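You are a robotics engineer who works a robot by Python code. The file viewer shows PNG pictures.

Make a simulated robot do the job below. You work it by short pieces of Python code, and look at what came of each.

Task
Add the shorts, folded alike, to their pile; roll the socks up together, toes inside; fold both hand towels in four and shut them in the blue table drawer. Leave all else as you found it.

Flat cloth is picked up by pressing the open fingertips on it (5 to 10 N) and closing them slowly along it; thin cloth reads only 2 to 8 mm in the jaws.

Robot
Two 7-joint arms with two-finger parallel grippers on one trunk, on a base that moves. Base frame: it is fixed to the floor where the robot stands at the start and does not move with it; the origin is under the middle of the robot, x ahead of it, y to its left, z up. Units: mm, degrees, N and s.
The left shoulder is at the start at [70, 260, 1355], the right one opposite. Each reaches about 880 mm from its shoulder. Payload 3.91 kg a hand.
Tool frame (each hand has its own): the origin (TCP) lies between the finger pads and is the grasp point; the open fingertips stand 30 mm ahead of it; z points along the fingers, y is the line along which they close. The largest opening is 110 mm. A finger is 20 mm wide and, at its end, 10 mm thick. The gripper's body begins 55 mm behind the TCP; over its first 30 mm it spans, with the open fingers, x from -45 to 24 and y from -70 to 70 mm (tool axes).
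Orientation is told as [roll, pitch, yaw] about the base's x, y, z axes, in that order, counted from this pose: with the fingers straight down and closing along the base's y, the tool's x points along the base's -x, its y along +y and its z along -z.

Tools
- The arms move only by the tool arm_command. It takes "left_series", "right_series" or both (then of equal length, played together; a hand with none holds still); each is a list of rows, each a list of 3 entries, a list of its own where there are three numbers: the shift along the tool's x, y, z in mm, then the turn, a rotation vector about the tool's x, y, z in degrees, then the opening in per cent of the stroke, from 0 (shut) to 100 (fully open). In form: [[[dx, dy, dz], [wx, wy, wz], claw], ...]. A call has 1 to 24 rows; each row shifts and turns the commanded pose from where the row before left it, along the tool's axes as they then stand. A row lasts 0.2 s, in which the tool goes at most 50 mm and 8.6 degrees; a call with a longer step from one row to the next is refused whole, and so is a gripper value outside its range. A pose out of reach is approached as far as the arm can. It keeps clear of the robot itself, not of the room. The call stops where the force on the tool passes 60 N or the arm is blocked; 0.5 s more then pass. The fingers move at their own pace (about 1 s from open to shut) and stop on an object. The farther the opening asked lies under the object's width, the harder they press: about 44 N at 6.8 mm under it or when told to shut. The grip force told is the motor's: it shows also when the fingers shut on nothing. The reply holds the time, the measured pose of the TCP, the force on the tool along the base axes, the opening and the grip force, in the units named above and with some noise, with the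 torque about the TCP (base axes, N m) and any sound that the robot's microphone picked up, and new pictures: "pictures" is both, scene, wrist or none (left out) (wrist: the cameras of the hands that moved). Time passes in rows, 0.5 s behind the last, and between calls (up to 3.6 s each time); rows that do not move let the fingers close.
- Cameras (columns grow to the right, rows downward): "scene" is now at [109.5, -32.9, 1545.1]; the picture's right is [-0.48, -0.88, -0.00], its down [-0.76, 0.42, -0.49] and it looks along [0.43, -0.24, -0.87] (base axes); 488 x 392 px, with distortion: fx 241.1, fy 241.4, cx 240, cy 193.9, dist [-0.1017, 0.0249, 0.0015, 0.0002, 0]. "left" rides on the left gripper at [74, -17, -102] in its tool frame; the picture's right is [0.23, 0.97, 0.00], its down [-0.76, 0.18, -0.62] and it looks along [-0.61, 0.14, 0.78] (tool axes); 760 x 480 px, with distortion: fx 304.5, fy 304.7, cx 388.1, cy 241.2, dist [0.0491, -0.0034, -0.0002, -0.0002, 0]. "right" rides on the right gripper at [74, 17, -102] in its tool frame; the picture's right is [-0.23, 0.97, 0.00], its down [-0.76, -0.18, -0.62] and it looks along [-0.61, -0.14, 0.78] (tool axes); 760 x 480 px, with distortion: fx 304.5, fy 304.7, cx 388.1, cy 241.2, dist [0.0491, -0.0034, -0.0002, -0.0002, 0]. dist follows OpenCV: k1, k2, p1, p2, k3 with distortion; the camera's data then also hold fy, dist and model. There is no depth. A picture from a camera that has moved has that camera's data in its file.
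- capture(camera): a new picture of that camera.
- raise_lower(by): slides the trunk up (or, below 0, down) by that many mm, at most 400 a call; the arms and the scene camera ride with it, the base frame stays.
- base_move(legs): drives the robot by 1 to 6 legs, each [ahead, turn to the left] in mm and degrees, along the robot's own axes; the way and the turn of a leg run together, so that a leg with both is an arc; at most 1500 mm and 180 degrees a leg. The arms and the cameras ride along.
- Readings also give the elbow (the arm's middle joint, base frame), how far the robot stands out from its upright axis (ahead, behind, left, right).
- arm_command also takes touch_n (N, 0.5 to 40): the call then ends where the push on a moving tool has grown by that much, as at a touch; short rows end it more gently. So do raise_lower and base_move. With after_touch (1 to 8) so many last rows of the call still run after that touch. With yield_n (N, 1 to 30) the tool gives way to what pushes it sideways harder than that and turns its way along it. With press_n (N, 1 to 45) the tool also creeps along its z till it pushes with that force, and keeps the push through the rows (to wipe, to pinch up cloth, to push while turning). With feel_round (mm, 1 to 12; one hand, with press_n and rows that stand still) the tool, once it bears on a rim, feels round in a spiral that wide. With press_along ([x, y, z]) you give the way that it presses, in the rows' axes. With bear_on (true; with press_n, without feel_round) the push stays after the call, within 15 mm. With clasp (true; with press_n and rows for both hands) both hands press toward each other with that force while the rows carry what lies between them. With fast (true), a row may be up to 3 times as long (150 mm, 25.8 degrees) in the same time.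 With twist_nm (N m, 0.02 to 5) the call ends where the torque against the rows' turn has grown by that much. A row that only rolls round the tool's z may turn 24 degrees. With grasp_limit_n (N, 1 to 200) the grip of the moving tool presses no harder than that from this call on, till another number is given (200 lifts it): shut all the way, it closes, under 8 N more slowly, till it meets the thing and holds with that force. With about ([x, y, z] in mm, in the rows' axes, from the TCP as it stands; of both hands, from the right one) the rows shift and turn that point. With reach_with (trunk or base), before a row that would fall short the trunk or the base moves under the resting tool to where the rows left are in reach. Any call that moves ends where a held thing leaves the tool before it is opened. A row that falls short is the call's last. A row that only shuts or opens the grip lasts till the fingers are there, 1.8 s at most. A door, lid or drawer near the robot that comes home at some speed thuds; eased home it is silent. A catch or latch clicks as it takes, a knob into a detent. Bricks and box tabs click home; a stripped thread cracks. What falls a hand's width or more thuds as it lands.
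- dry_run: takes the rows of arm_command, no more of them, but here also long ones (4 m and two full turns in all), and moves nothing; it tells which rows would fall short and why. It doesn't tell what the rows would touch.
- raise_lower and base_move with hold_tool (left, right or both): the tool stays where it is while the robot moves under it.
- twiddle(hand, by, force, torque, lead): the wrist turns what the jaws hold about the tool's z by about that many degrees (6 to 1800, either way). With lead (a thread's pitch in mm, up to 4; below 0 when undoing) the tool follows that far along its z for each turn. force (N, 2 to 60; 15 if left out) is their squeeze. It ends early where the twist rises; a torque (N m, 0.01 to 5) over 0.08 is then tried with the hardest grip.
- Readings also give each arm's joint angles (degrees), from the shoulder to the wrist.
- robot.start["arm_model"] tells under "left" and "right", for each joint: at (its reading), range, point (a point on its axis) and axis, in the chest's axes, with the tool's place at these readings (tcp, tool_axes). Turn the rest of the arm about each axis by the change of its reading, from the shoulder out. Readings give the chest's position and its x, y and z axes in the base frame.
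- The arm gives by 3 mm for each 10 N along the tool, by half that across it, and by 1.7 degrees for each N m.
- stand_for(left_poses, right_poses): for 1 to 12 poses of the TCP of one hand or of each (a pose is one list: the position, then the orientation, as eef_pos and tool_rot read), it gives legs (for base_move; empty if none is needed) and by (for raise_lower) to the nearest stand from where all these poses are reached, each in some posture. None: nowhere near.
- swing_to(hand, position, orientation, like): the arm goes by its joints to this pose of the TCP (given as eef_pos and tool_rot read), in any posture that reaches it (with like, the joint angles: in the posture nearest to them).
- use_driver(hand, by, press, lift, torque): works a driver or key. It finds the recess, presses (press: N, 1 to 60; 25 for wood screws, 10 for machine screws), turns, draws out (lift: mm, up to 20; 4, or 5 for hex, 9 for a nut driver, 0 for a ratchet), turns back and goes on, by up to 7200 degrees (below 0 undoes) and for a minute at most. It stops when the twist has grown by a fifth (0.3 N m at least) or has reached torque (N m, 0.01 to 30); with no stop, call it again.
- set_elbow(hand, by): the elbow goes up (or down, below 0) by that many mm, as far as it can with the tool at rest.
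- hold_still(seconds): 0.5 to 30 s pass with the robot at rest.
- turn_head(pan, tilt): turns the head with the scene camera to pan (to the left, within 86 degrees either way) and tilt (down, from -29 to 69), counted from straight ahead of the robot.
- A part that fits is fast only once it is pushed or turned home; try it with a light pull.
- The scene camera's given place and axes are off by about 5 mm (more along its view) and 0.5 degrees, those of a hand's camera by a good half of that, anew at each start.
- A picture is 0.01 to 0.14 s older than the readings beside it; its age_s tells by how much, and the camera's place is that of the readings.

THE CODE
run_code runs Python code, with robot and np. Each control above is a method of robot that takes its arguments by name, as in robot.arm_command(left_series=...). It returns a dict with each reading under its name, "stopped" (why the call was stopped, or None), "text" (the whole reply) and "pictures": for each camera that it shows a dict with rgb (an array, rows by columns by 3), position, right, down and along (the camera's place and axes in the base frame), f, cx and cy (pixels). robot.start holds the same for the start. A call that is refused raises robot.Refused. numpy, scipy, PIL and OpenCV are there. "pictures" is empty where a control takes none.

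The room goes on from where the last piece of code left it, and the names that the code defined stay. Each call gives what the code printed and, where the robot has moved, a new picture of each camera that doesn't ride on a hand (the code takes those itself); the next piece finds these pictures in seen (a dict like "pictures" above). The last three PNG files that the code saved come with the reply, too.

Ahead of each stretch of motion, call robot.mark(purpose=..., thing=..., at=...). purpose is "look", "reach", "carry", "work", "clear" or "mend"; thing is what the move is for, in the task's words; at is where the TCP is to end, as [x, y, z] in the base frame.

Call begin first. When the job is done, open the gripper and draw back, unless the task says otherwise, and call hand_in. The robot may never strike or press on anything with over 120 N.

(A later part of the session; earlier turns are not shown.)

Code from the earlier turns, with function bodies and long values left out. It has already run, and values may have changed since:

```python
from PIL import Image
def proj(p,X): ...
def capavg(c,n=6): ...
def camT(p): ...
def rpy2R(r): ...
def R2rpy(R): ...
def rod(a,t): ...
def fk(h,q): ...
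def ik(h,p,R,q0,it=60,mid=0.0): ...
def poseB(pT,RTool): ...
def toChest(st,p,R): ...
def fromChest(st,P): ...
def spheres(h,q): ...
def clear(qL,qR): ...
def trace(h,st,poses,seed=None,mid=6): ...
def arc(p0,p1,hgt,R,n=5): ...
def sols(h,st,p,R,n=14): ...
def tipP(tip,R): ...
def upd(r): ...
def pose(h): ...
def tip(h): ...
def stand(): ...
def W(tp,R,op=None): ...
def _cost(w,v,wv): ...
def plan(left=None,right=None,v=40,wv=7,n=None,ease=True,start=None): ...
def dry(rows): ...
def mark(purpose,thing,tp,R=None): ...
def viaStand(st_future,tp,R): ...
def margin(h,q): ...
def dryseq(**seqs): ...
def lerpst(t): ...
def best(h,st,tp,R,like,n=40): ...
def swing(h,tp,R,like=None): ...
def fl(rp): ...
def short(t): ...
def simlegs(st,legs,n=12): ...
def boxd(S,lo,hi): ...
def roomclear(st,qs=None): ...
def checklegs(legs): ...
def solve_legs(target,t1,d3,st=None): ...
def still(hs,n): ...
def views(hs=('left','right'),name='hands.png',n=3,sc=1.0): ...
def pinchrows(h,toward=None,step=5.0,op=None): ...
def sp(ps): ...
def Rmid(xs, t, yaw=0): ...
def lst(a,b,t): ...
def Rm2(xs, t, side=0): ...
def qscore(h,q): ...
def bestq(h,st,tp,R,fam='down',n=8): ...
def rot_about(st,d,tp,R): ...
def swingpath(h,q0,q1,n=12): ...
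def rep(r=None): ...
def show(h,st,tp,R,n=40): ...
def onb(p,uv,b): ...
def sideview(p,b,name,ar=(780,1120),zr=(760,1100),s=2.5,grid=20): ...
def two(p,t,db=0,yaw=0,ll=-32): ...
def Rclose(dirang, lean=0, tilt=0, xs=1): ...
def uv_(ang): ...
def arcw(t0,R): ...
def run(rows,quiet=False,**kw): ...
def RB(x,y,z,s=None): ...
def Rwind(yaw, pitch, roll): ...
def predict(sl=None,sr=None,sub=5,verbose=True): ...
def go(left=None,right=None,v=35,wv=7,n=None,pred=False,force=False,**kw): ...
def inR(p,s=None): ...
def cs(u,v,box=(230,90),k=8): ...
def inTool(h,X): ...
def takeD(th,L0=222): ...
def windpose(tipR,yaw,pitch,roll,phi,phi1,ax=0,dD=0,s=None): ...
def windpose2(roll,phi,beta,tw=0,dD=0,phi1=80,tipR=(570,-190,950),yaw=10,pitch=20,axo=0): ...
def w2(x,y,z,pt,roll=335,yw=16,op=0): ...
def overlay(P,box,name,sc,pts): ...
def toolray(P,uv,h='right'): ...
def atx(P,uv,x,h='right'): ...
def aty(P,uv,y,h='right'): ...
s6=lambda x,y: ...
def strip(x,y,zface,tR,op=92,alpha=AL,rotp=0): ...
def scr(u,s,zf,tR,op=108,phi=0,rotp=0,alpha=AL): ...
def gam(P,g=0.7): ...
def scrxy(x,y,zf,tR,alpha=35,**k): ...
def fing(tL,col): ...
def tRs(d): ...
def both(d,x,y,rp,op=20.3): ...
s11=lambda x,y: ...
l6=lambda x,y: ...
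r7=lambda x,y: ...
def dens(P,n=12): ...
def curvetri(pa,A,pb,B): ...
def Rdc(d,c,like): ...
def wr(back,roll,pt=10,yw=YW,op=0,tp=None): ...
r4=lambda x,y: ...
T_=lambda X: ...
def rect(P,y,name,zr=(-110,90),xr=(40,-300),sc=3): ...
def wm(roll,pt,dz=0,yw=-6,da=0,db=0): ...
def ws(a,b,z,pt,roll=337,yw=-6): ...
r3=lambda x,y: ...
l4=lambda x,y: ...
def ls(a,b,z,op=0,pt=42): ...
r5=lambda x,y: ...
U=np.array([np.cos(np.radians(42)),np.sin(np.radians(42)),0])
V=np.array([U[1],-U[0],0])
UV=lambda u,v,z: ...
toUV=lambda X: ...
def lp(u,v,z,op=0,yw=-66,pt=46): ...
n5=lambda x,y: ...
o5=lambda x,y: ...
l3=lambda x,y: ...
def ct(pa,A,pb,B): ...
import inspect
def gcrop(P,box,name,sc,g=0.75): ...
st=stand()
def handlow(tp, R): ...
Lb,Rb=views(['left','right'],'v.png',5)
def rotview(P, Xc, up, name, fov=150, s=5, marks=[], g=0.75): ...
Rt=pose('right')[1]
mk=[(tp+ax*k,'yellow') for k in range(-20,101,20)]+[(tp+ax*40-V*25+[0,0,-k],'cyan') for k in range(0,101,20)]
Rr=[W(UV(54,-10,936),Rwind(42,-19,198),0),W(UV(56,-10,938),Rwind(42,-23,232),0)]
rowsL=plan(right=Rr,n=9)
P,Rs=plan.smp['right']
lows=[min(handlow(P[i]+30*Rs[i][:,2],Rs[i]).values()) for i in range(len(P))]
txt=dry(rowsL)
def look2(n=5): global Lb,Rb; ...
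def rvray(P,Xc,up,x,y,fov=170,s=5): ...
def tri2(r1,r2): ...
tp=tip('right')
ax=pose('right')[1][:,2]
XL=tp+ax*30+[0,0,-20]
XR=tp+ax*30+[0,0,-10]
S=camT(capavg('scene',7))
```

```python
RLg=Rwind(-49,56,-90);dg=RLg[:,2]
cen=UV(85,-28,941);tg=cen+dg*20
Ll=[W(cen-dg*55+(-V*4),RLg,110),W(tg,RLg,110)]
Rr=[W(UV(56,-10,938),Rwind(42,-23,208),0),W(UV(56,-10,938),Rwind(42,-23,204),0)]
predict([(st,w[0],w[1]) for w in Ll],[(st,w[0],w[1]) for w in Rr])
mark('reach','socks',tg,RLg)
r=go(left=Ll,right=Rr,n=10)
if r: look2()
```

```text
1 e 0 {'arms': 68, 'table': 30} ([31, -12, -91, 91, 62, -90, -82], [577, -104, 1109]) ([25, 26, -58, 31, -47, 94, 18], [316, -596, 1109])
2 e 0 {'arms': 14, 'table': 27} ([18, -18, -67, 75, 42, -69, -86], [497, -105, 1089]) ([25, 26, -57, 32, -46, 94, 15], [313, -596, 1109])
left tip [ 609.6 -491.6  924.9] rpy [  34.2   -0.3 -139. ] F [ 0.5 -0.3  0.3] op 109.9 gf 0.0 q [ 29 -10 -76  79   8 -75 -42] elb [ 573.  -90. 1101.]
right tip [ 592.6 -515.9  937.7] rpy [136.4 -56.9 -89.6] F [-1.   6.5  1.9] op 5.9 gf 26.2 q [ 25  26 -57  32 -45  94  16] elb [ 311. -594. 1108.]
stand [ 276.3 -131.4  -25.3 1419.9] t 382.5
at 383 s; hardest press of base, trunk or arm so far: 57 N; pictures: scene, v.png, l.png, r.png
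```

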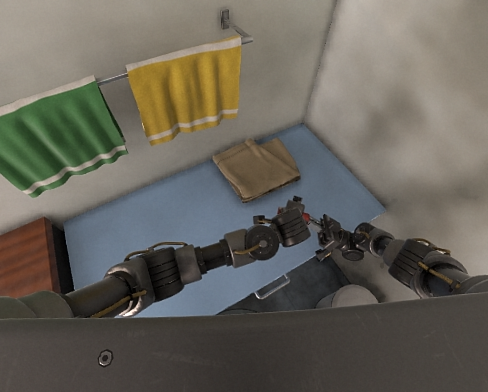

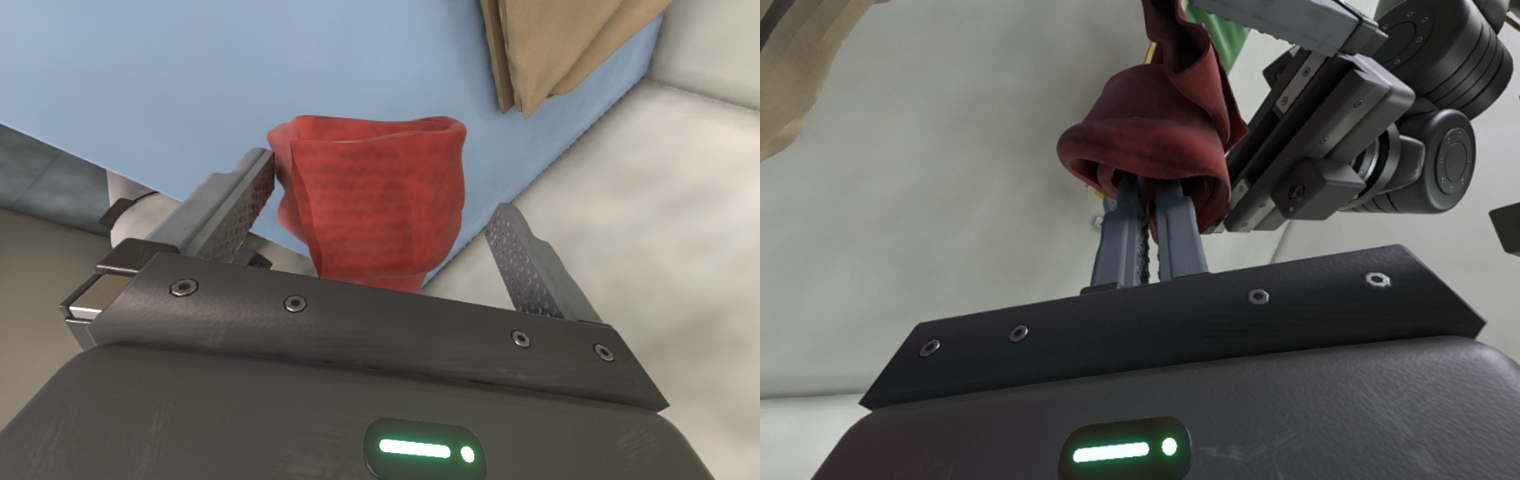

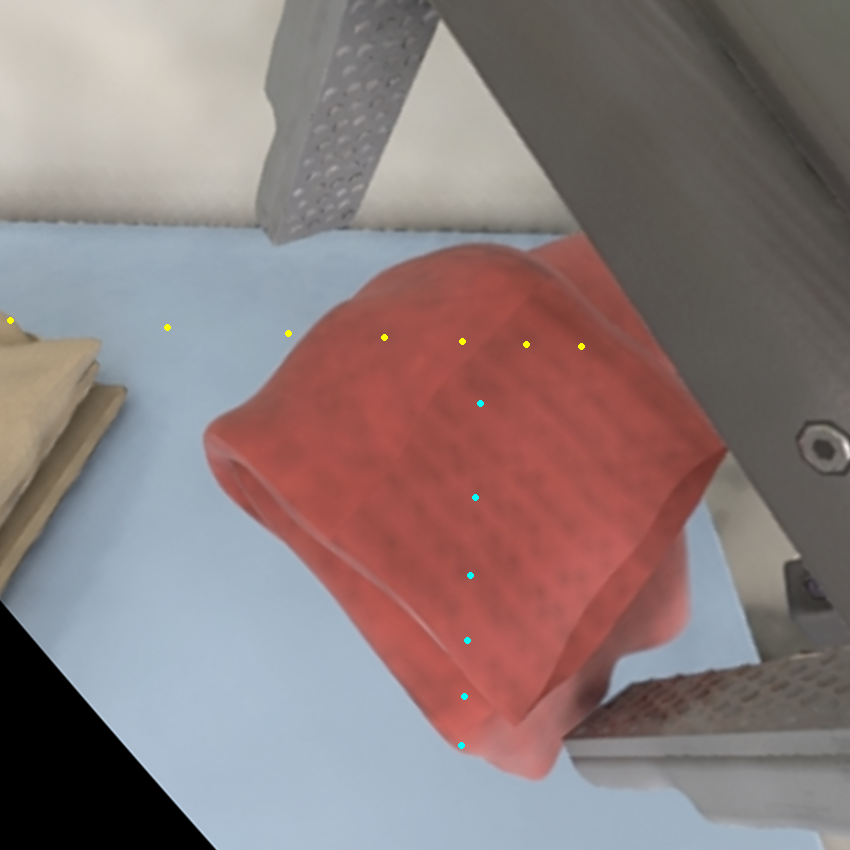

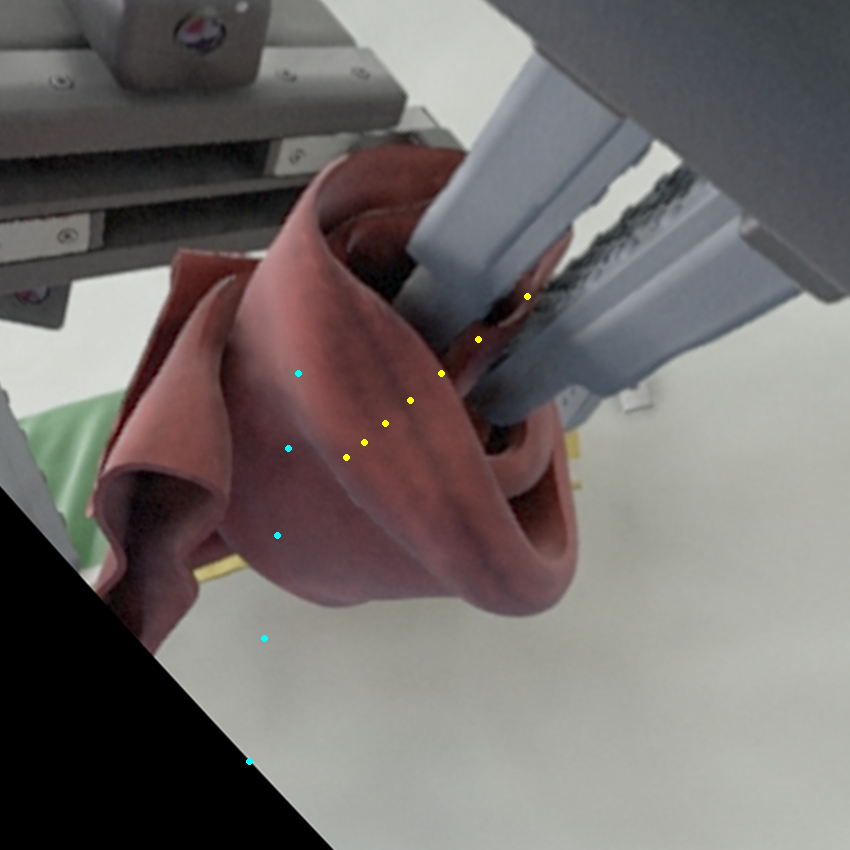

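```python
tp=tip('right');ax=pose('right')[1][:,2];XL=tp+ax*30+[0,0,-20];XR=tp+ax*30+[0,0,-10]
RL_=pose('left')[1];tl=tip('left')
print('right tip in left tip frame',(RL_.T@(tp-tl)).round(), 'y axis in UVz',(RL_[:,1]@U).round(2),(RL_[:,1]@V).round(2),RL_[2,1].round(2))
for nm,pl,pr in[('outer near',(727,450),(178,250)),('outer far',(515,725),(88,515)),('inner near',(688,620),(222,495)),('inner mid',(615,660),(185,560))]:
    X,e=tri2(rvray(Lb,XL,[0,0,1],*pl),rvray(Rb,XR,[0,0,1],*pr));print(nm,toUV(X),round(e,1),(RL_.T@(X-tl)).round())
# right-camera silhouette of the roll in the plane of the left fingers
for nm,pr in[('bottom',(335,605)),('bottom l',(230,545)),('heel bottom',(530,615))]:
    C,d=rvray(Rb,XR,[0,0,1],*pr)
    for xx in(-30,0,20):
        t_=(xx-RL_[:,0]@(C-tl))/(RL_[:,0]@d);print(nm,(RL_.T@(C+t_*d-tl)).round(),end=' ')
    print()
for nm,pl in[('top',(480,243)),('far top',(205,437)),('top2',(350,300))]:
    C,d=rvray(Lb,XL,[0,0,1],*pl)
    for xx in(-10,10,30,45):
        t_=(xx-RL_[:,0]@(C-tl))/(RL_[:,0]@d);print(nm,(RL_.T@(C+t_*d-tl)).round(),end=' ')
    print()
```

```text
right tip in left tip frame [-29.  13.  -6.] y axis in UVz -0.01 0.83 0.56
outer near [ 64. -63. 948.] 1.9 [-21. -25. -44.]
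outer far [113. -68. 924.] 3.1 [ 27. -43. -28.]
inner near [ 40. -53. 881.] 7.4 [-45. -54.  17.]
inner mid [ 69. -54. 890.] 5.0 [-16. -49.   8.]
bottom [-30. -37.  27.] bottom [  0. -22.  18.] bottom [ 20. -13.  11.] 
bottom l [-30. -46.  15.] bottom l [  0. -33.   1.] bottom l [ 20. -25.  -8.] 
heel bottom [-30. -13.  40.] heel bottom [ 0.  9. 34.] heel bottom [20. 24. 31.] 
top [-10.  26. -34.] top [ 10.  16. -58.] top [ 30.   5. -82.] top [  45.   -2. -100.] 
far top [-10.  81. 187.] far top [ 10.  57. 110.] far top [30. 34. 33.] far top [ 45.  16. -25.] 
top2 [-10.  45.  15.] top2 [ 10.  30. -20.] top2 [ 30.  15. -56.] top2 [ 45.   4. -83.]
at 383 s; hardest press of base, trunk or arm so far: 57 N; pictures: none, as the robot has not moved
```

```python
tg2=tl+RL_@np.array([-5,7,2.])
mark('reach','socks',tg2,RLg)
rows=plan(left=[W(tg2,RLg,0)],n=9);rows['left']+=[[[0,0,0],[0,0,0],0.]]
print([round(r[2]) for r in rows['left']])
r=run(rows,grasp_limit_n=12)
look2()
```

```text
[94, 81, 69, 56, 44, 31, 19, 6, 0, 0]
left tip [ 611.4 -500.2  927.1] rpy [ 3.390e+01  1.000e-01 -1.387e+02] F [ 1.8 -0.6  0.8] op 21.0 gf 8.4 q [ 32 -11 -76  77  -1 -75 -33] elb [ 583. -102. 1112.]
right tip [ 592.3 -516.1  937.6] rpy [136.5 -57.1 -89.7] F [-2.3  7.2  1.2] op 5.9 gf 27.2 q [ 25  26 -57  32 -45  94  16] elb [ 311. -595. 1108.]
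stand [ 276.3 -131.4  -25.3 1419.7] t 390.1
at 390 s; hardest press of base, trunk or arm so far: 57 N; pictures: scene, v.png, l.png, r.png
```

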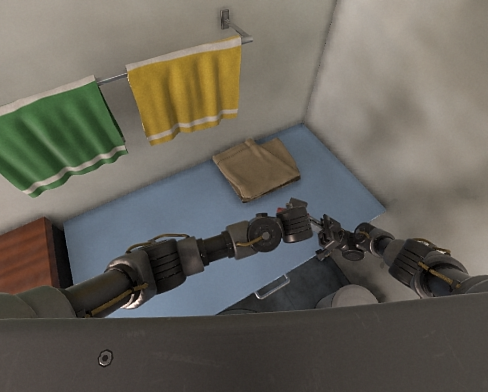

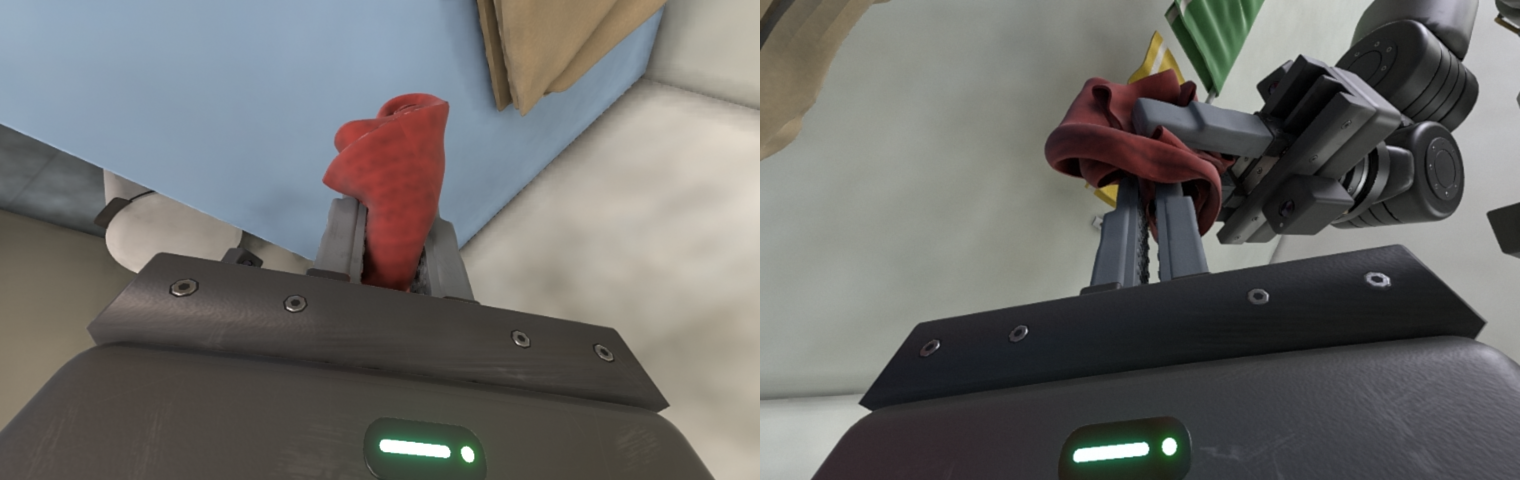

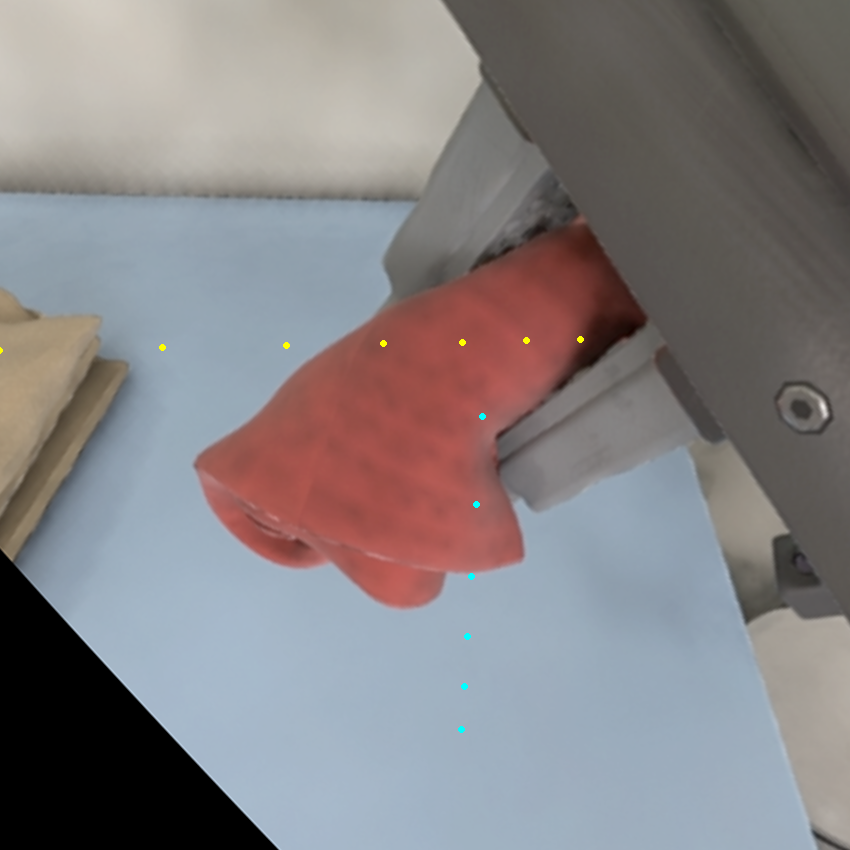

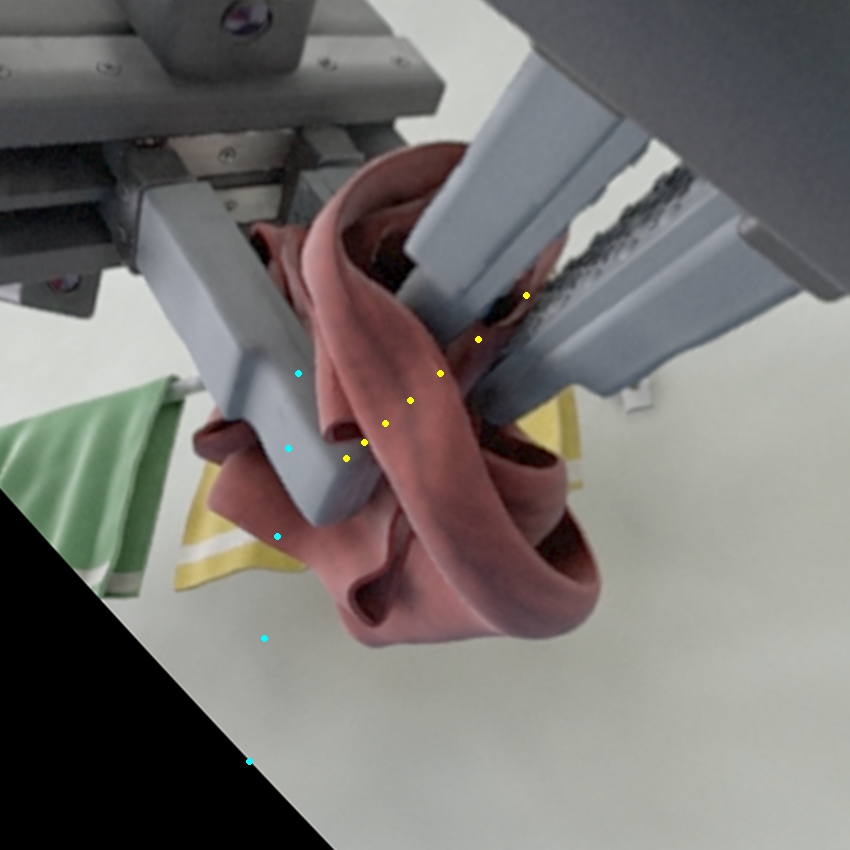

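```python
Rr_=pose('right')[1];t0=tip('right')
Rr=[W(t0-Rr_[:,2]*1,Rr_,13),W(t0-U*22+[0,0,-7],Rr_,13),W(t0-U*52+[0,0,-10],Rwind(42,-20,200),13)]
rows=plan(right=Rr[1:],n=6)
for rw in rows['right']: rw[2]=13/1.1
rows['right']=[[[0,0,0],[0,0,0],13/1.1]]+rows['right']
P,Rs=plan.smp['right'];print([min(handlow(P[i]+30*Rs[i][:,2],Rs[i]).values()) for i in range(len(P))],dry(rows))
mark('clear','socks',Rr[-1][0],Rr[-1][1])
r=run(rows)
Lb,Rb=views(['left','right'],'v.png',3)
cen=tip('left')-pose('left')[1][:,2]*12
rotview(Rb,cen,[0,0,1],'r.png',170,5,[],0.6);rotview(Lb,cen,[0,0,1],'l.png',170,5,[],0.75);
```

```text
[26, 24, 21, 19, 19, 19, 20] every row is in reach
left tip [ 611.2 -500.4  927.3] rpy [ 3.380e+01  1.000e-01 -1.387e+02] F [0.2 0.1 0.2] op 17.8 gf 8.8 q [ 32 -11 -76  77  -1 -75 -33] elb [ 583. -102. 1112.]
right tip [ 554.1 -550.7  927.7] rpy [136.4 -62.1 -90.8] F [-0.5  6.4  1.9] op 12.9 gf 0.1 q [ 23  31 -59  32 -42  96  15] elb [ 285. -615. 1116.]
stand [ 276.3 -131.4  -25.3 1419.7] t 396.8
at 397 s; hardest press of base, trunk or arm so far: 57 N; pictures: scene, v.png, r.png, l.png
```

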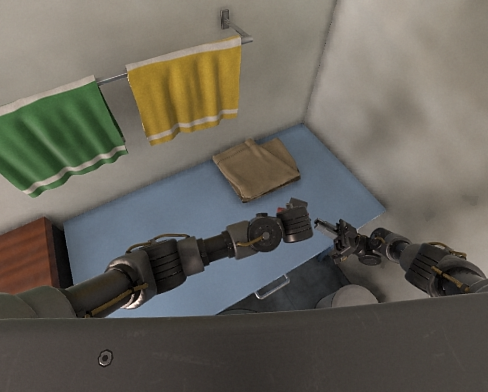

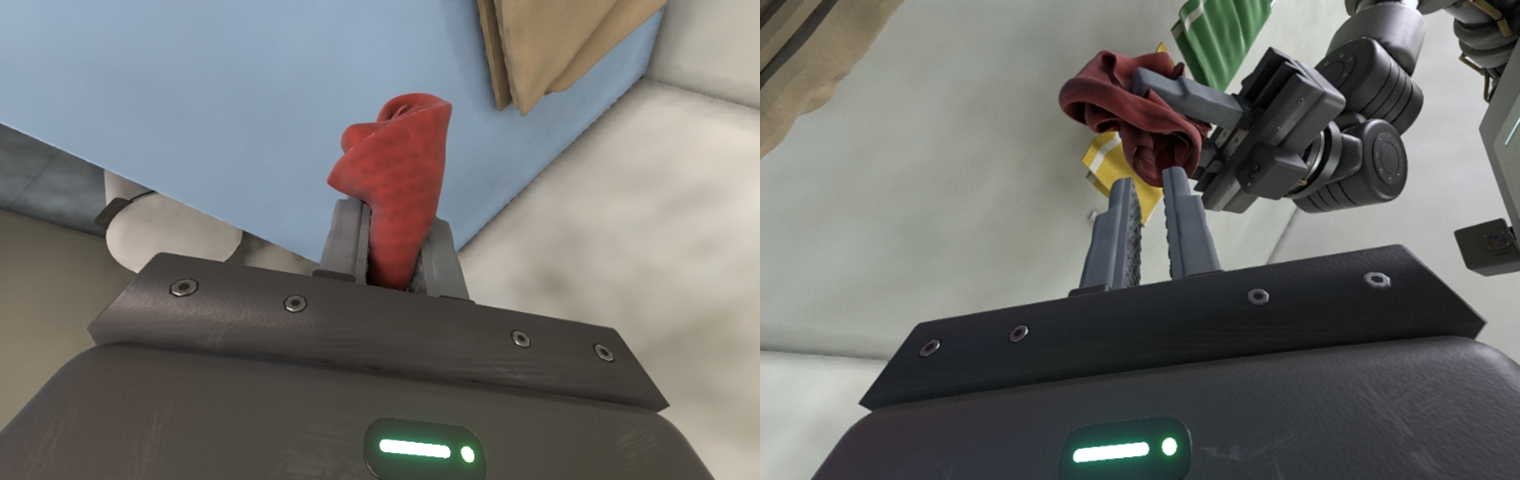

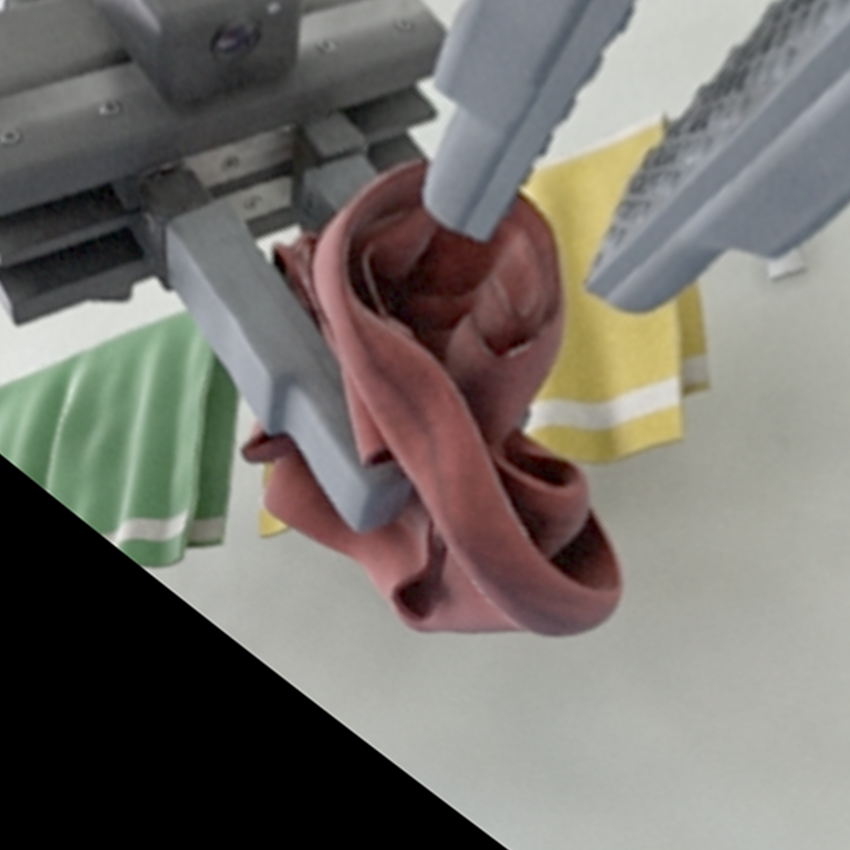

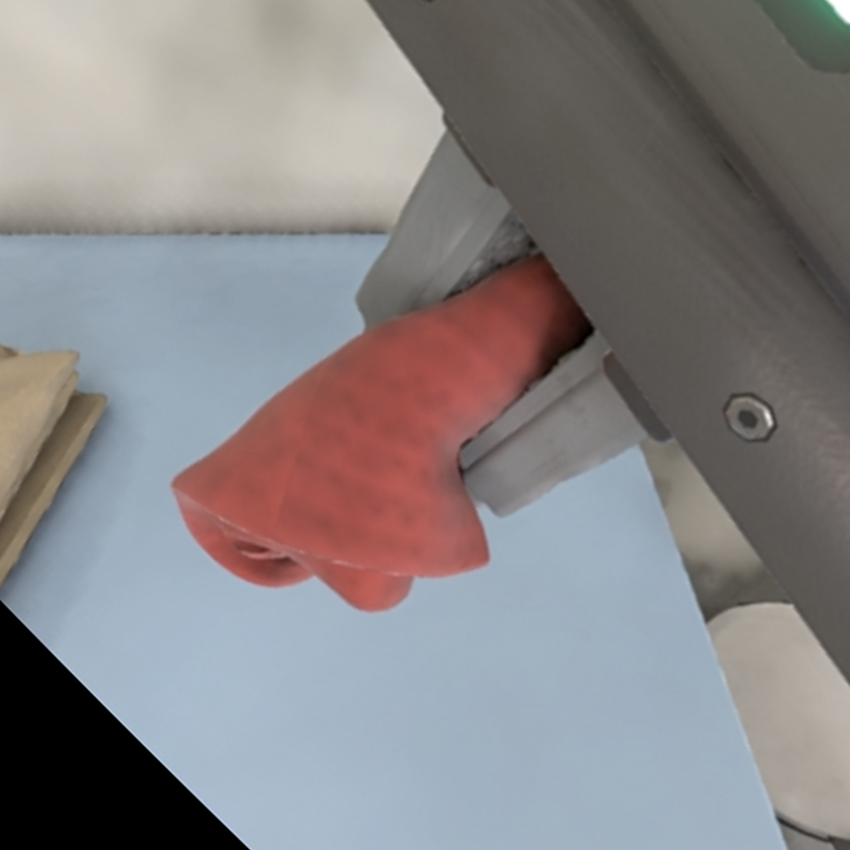

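```python
RT1=camT(capavg('right',8));ST1=camT(capavg('scene',8))
print(RT1['position'],ST1['position'])
rotview(RT1,[925,-345,1220],[0,0,1],'r.png',440,2.2,[],0.9)
rotview(RT1,[925,0,1220],[0,0,1],'r2.png',440,2.2,[],0.9)
rotview(ST1,[925,-180,1220],[0,0,1],'s.png',800,1.5,[],0.9);
```

```text
[ 449.87769767 -588.97350292  822.8       ] [ 381.15618413 -186.37492669 1613.        ]
at 397 s; hardest press of base, trunk or arm so far: 57 N; pictures: r.png, r2.png, s.png
```

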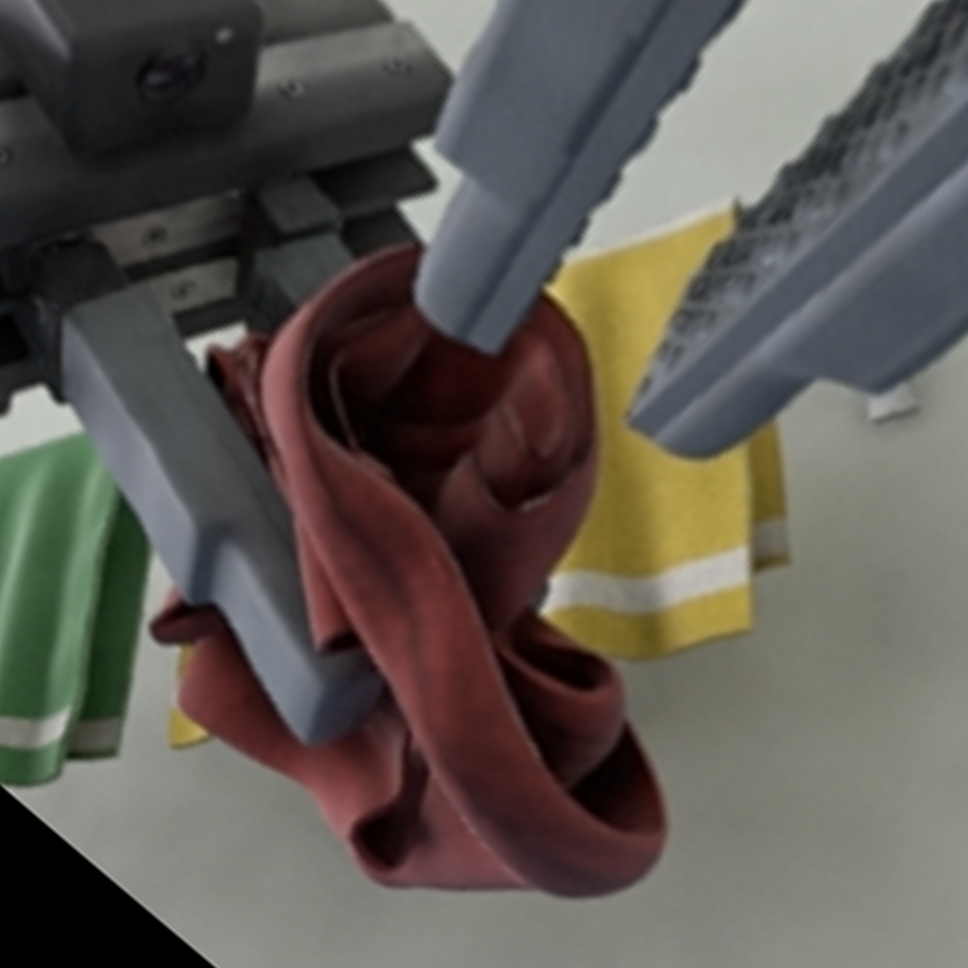

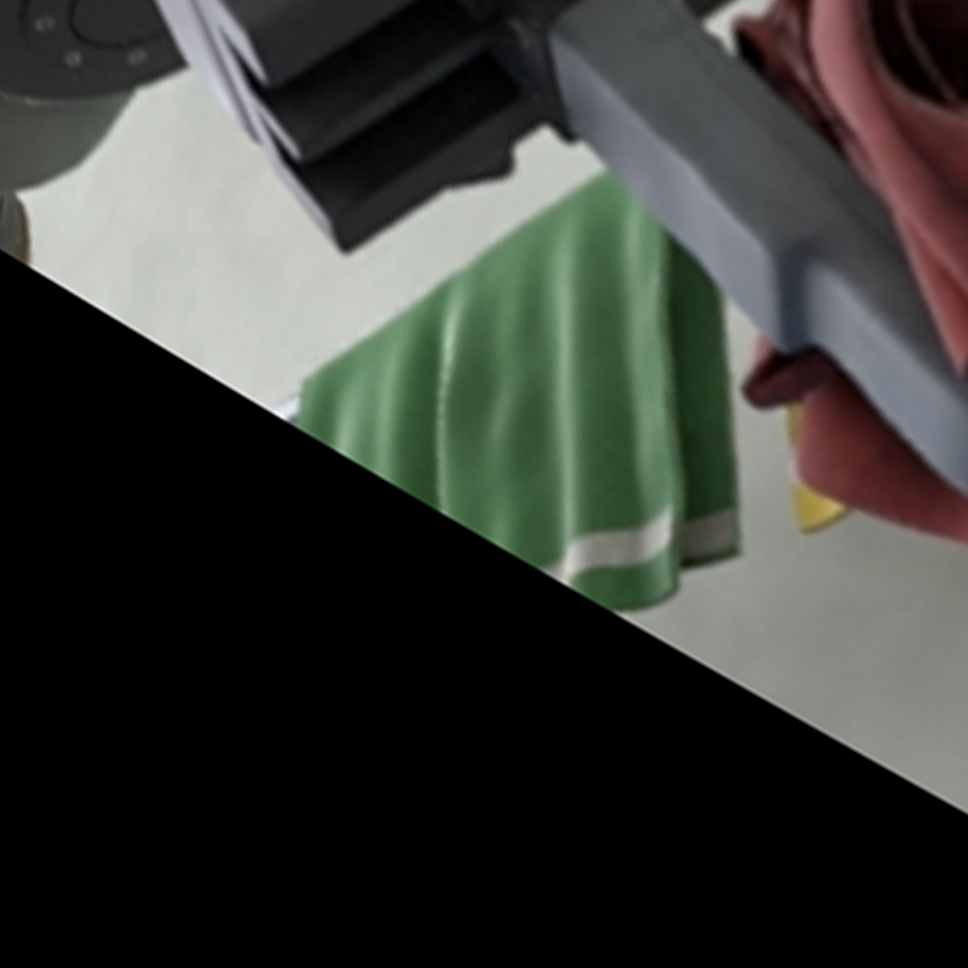

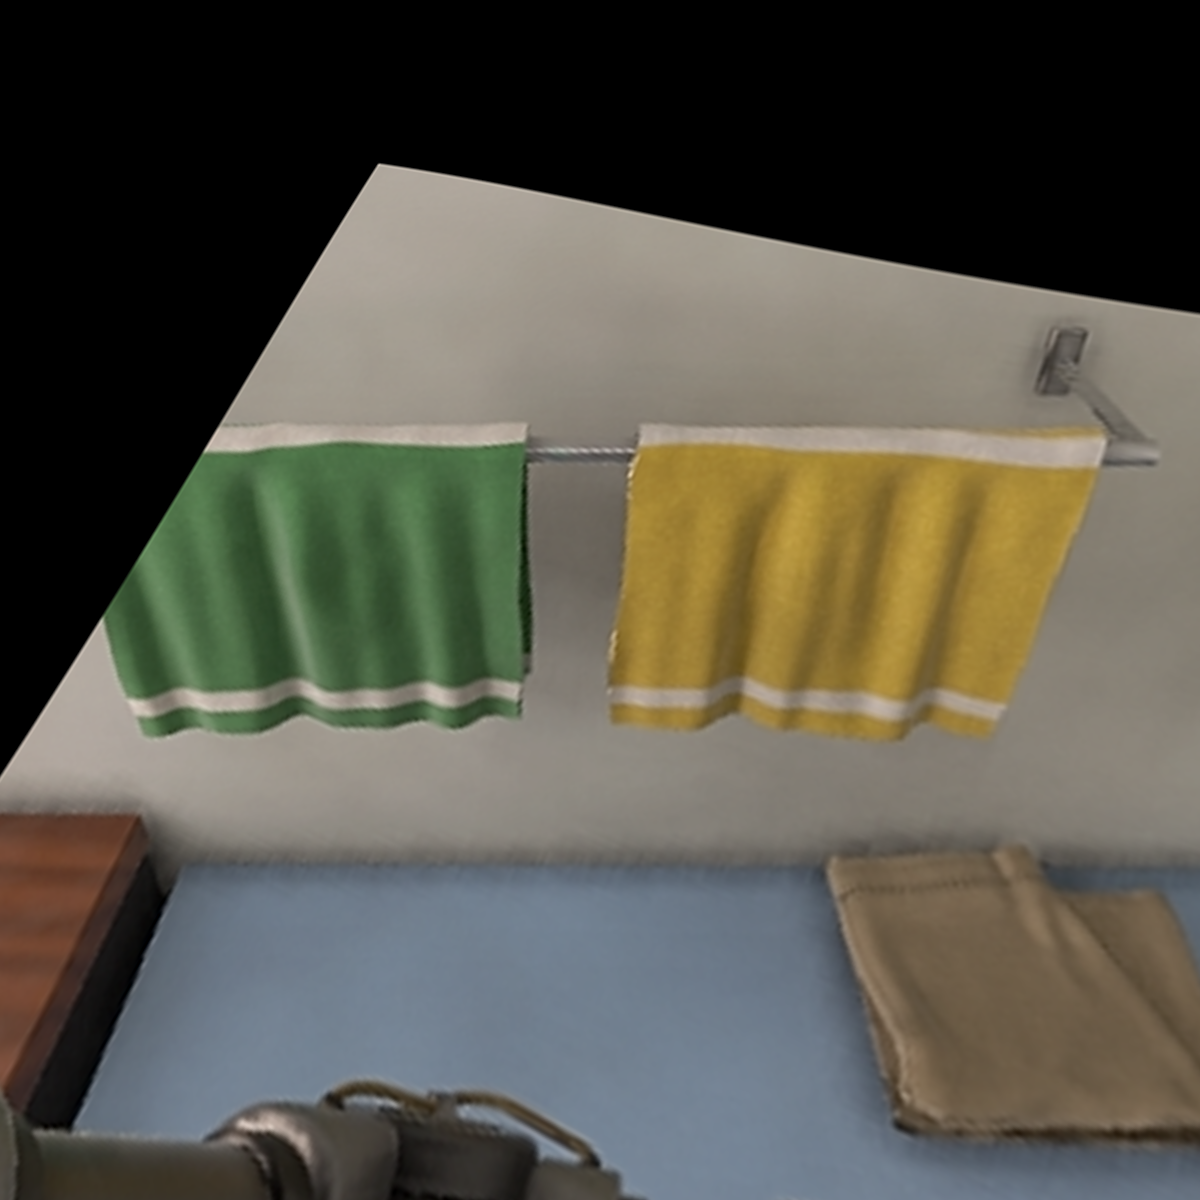

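```python
ry=lambda x,y:rvray(RT1,[925,-345,1220],[0,0,1],x,y,440,2.2)
rg=lambda x,y:rvray(RT1,[925,0,1220],[0,0,1],x,y,440,2.2)
sc_=lambda x,y:rvray(ST1,[925,-180,1220],[0,0,1],x,y,800,1.5)
for nm,a_,b_ in[('Y front R',ry(752,629),sc_(992,738)),('Y front L',ry(170,747),sc_(610,724)),('Y stripe top R',ry(750,547),sc_(1006,706)),('G front R',rg(680,588),sc_(520,716)),('G back R',rg(742,553),sc_(530,672)),('G stripe top R',rg(672,512),sc_(522,682)),('Y top R',ry(738,203),sc_(1106,440))]:
    X,e=tri2(a_,b_);print(nm,X.round(),round(e,1))
C,d=ry(790,562)
for bb in(-490,-480,-470): print('Y back R',(C+d*(bb-C[1])/d[1]).round())
for pt,yw,tp_ in[(55,-55,[630,-505]),(55,-62,[630,-515]),(52,-62,[635,-525]),(50,-65,[640,-535])]:
    Rg=Rwind(yw,pt,-90);print(pt,yw,tp_,short(dryseq(left=[(st,np.r_[tp_,880]+[0,-20,0],Rg),(st,np.r_[tp_,830]+[0,-20,0],Rg),(st,np.r_[tp_,797],Rg)])))
```

```text
Y front R [ 915. -463. 1106.] 0.7
Y front L [ 916. -189. 1119.] 4.8
Y stripe top R [ 913. -466. 1140.] 2.0
G front R [ 920. -124. 1122.] 3.5
G back R [ 947. -131. 1141.] 5.8
G stripe top R [ 918. -126. 1154.] 0.2
Y top R [ 925. -480. 1340.] 1.8
Y back R [ 875. -490. 1104.]
Y back R [ 918. -480. 1132.]
Y back R [ 960. -470. 1161.]
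55 -55 [630, -505] left : row 2, 3 (row 2: the arm would meet the robot's body; short by 20.0 mm and 0.0 degrees; the last pose is in reach with the trunk moved by -50.0 mm; )
55 -62 [630, -515] left : row 2, 3 (row 2: the arm would meet the robot's body; short by 10.0 mm and 0.0 degrees; the last pose is in reach with the trunk moved by -50.0 mm; )
52 -62 [635, -525] left : row 2, 3 (row 2: the arm would meet the robot's body; short by 20.0 mm and 0.0 degrees; the last pose is in reach with the trunk moved by -50.0 mm; )
50 -65 [640, -535] left : row 2, 3 (row 2: the arm would meet the robot's body; short by 25.0 mm and 0.0 degrees; the last pose is in reach with the trunk moved by -50.0 mm; )
at 397 s; hardest press of base, trunk or arm so far: 57 N; pictures: scene
```

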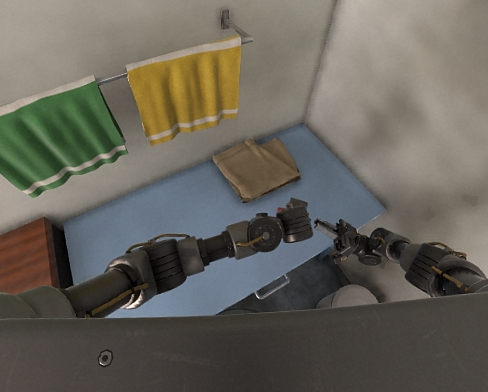

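```python
for pt,yw,tp_ in[(55,-62,[630,-495]),(55,-70,[620,-505]),(53,-75,[610,-510]),(52,-75,[640,-510]),(55,-65,[600,-495]),(55,-65,[670,-500]),(55,-80,[600,-510])]:
    Rg=Rwind(yw,pt,-90);dv=np.r_[Rg[:2,2]/np.linalg.norm(Rg[:2,2]),0]
    print(pt,yw,tp_,short(dryseq(left=[(st,np.r_[tp_,880]+dv*15,Rg),(st,np.r_[tp_,825]+dv*20,Rg),(st,np.r_[tp_,797],Rg)])))
```

```text
55 -62 [630, -495] every row is in reach
55 -70 [620, -505] every row is in reach
53 -75 [610, -510] every row is in reach
52 -75 [640, -510] every row is in reach
55 -65 [600, -495] every row is in reach
55 -65 [670, -500] every row is in reach
55 -80 [600, -510] every row is in reach
at 397 s; hardest press of base, trunk or arm so far: 57 N; pictures: scene
```

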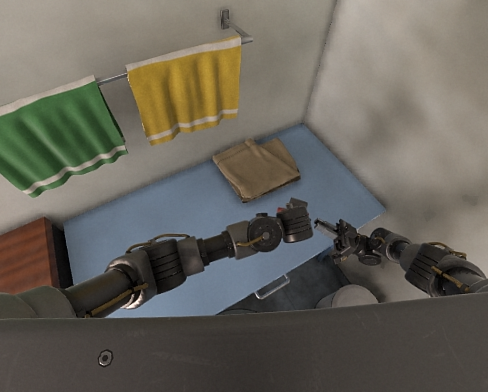

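```python
RLs=Rwind(-72,54,-90);dv=np.r_[RLs[:2,2]/np.linalg.norm(RLs[:2,2]),0];PS=np.array([620,-505,797.5])
Ll=[W(PS+dv*12+[0,0,85],Rwind(-64,55,-90),0),W(PS+dv*19+[0,0,28],RLs,0),W(PS,RLs,0)]
Rr=[W([530,-580,935],Rwind(40,-8,165),20),W([515,-600,930],Rwind(38,10,125),28),W([510,-605,915],Rwind(36,24,90),35)]
predict([(st,w[0],w[1]) for w in Ll],[(st,w[0],w[1]) for w in Rr])
rows=plan(left=Ll,right=Rr,n=16);P,Rs=plan.smp['right'];lows=[min(handlow(P[i]+30*Rs[i][:,2],Rs[i]).values()) for i in range(len(P))]
txt=dry(rows);print(lows,txt)
if 'every' in txt and min(lows)>8:
    mark('carry','socks',PS,RLs)
    r=run(rows)
    Lb,Rb=views(['left','right'],'v.png',3)
    cen=tip('left')
    rotview(Rb,cen,[0,0,1],'r.png',170,5,[],0.7);rotview(Lb,cen,[0,0,1],'l.png',170,5,[],0.75)
```

```text
1 e 0 {'arms': 67, 'table': 34} ([32, -10, -72, 67, -11, -57, -40], [591, -98, 1112]) ([11, 42, -39, 55, -43, 72, -14], [196, -646, 1136])
2 e 0 {'arms': 87, 'table': 42} ([33, -12, -76, 52, -11, -40, -45], [587, -112, 1118]) ([1, 52, -34, 76, -29, 48, -37], [132, -671, 1176])
3 e 0 {'table': 14} ([31, -11, -78, 50, -8, -37, -46], [580, -102, 1109]) ([2, 59, -40, 87, -21, 31, -62], [121, -693, 1210])
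[20, 22, 25, 30, 35, 42, 51, 62, 73, 82, 92, 102, 112, 115, 117, 120, 122] every row is in reach
left tip [ 619.7 -504.5  798.2] rpy [  36.    -0.2 -162. ] F [ 0.2 -0.3  0.9] op 17.8 gf 8.5 q [ 33 -11 -82  50 -10 -36 -39] elb [ 589. -105. 1116.]
right tip [ 509.6 -604.7  915.5] rpy [-66.1  -0.3 125.7] F [-1.2  4.5  0.8] op 36.0 gf 0.0 q [  2  59 -40  87 -22  31 -62] elb [ 118. -691. 1208.]
stand [ 276.3 -131.4  -25.3 1420.3] t 400.8
at 401 s; hardest press of base, trunk or arm so far: 57 N; pictures: scene, v.png, r.png, l.png
```

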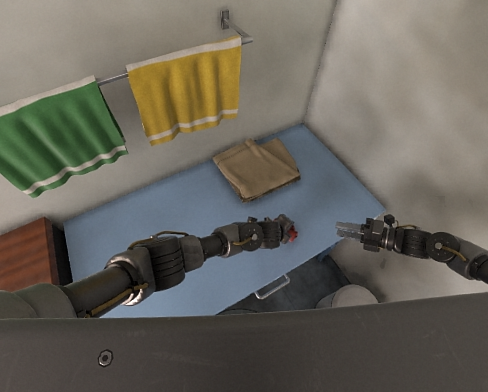

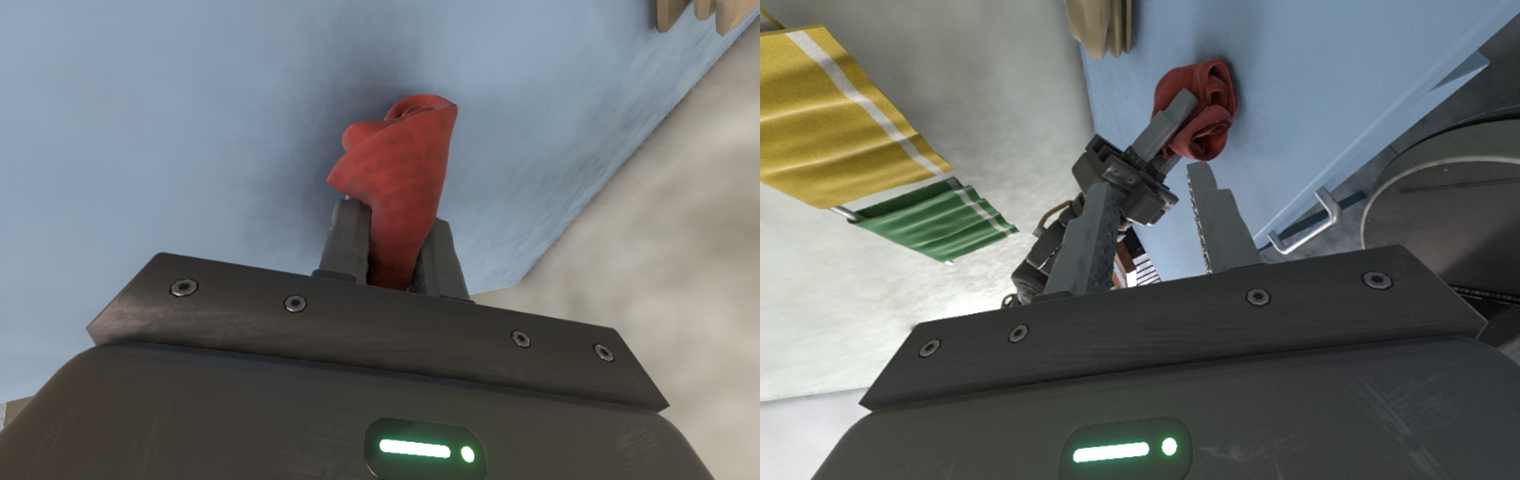

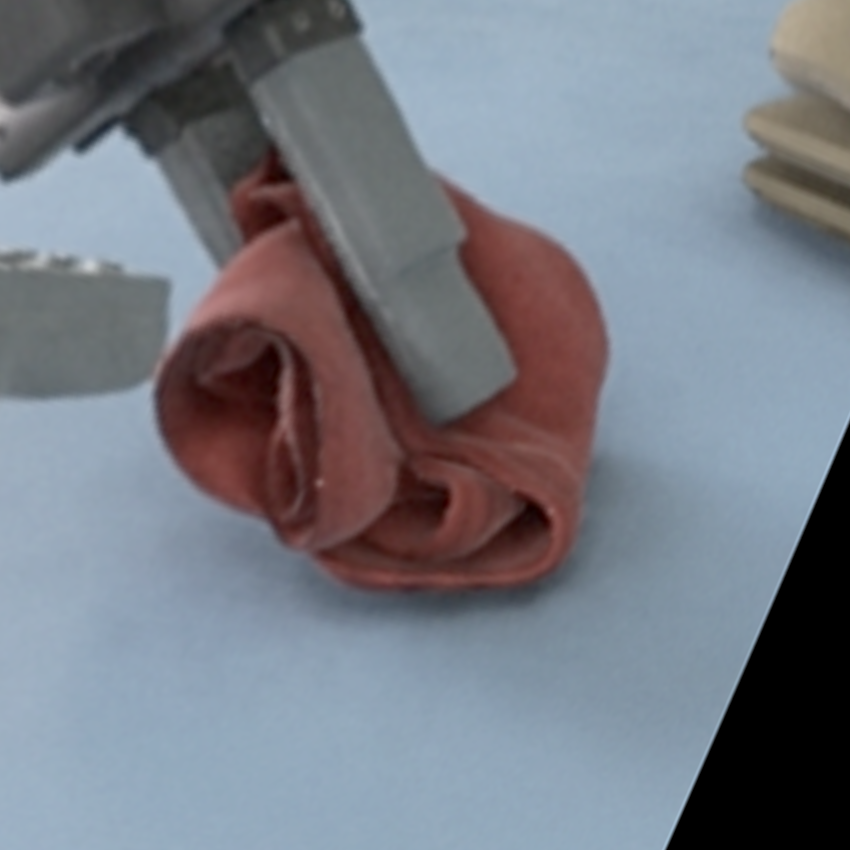

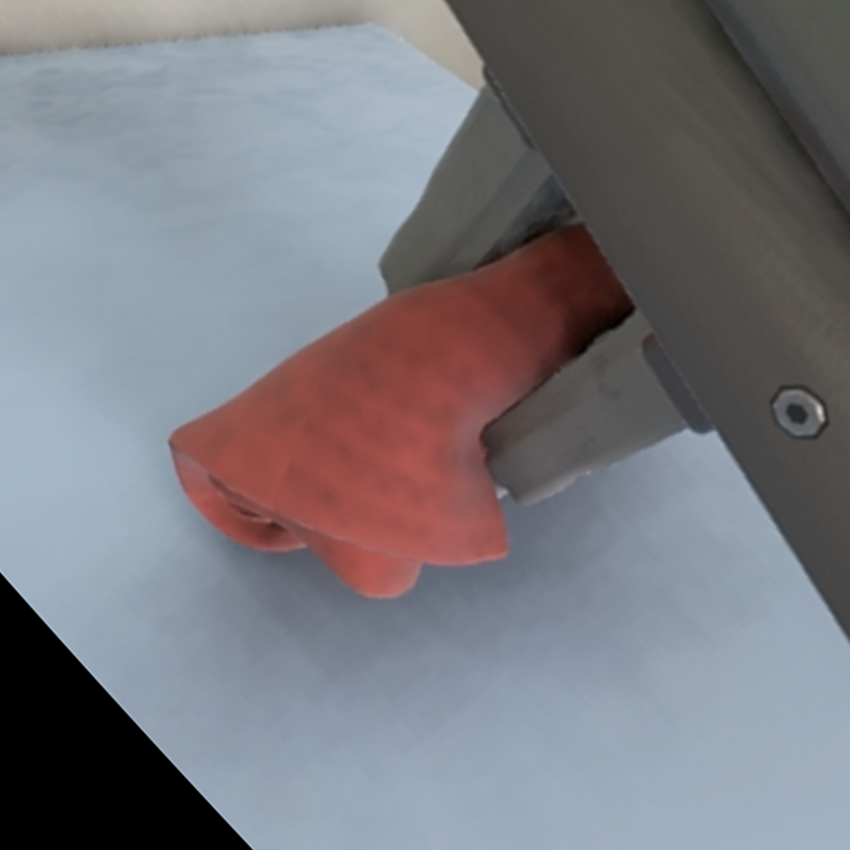

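```python
t0=tip('left');Rl_=pose('left')[1];up=np.array([0,0,1.])
steps=[(np.array([0,0,1.5]),31)]+[(-dv*10+up*5.8,31+17.3*(i+1)) for i in range(4)]+[(-dv*14+up*14,100),(-dv*14+up*24,96),(-dv*12+up*28,88),(-dv*7+up*18,80)]
rows={'left':[[(Rl_.T@d).tolist(),[0,0,0],o/1.1] for d,o in steps]}
print(robot.dry_run(left_series=rows['left'])['text'])
mark('clear','socks',t0+sum(d for d,o in steps),Rl_)
r=run(rows,grasp_limit_n=200)
Lb,Rb=views(['left','right'],'v.png',5)
cen=np.array([618,-500,795.])
rotview(Rb,cen,[0,0,1],'r.png',170,5,[],0.7);rotview(Lb,cen,[0,0,1],'l.png',170,5,[],0.75);
```

```text
every row is in reach
left tip [ 592.6 -421.2  907. ] rpy [  36.     0.  -162.3] F [ 0.2 -0.3  0.5] op 79.8 gf 0.0 q [ 29   6 -75  95 -23 -63 -32] elb [ 625.   -0. 1092.]
right tip [ 509.6 -604.9  915.2] rpy [-66.1  -0.3 125.7] F [-1.2  4.7  0.8] op 36.0 gf 0.0 q [  2  59 -40  87 -22  31 -62] elb [ 118. -691. 1208.]
stand [ 276.3 -131.4  -25.3 1420.3] t 403.2
at 403 s; hardest press of base, trunk or arm so far: 57 N; pictures: scene, v.png, r.png, l.png
```

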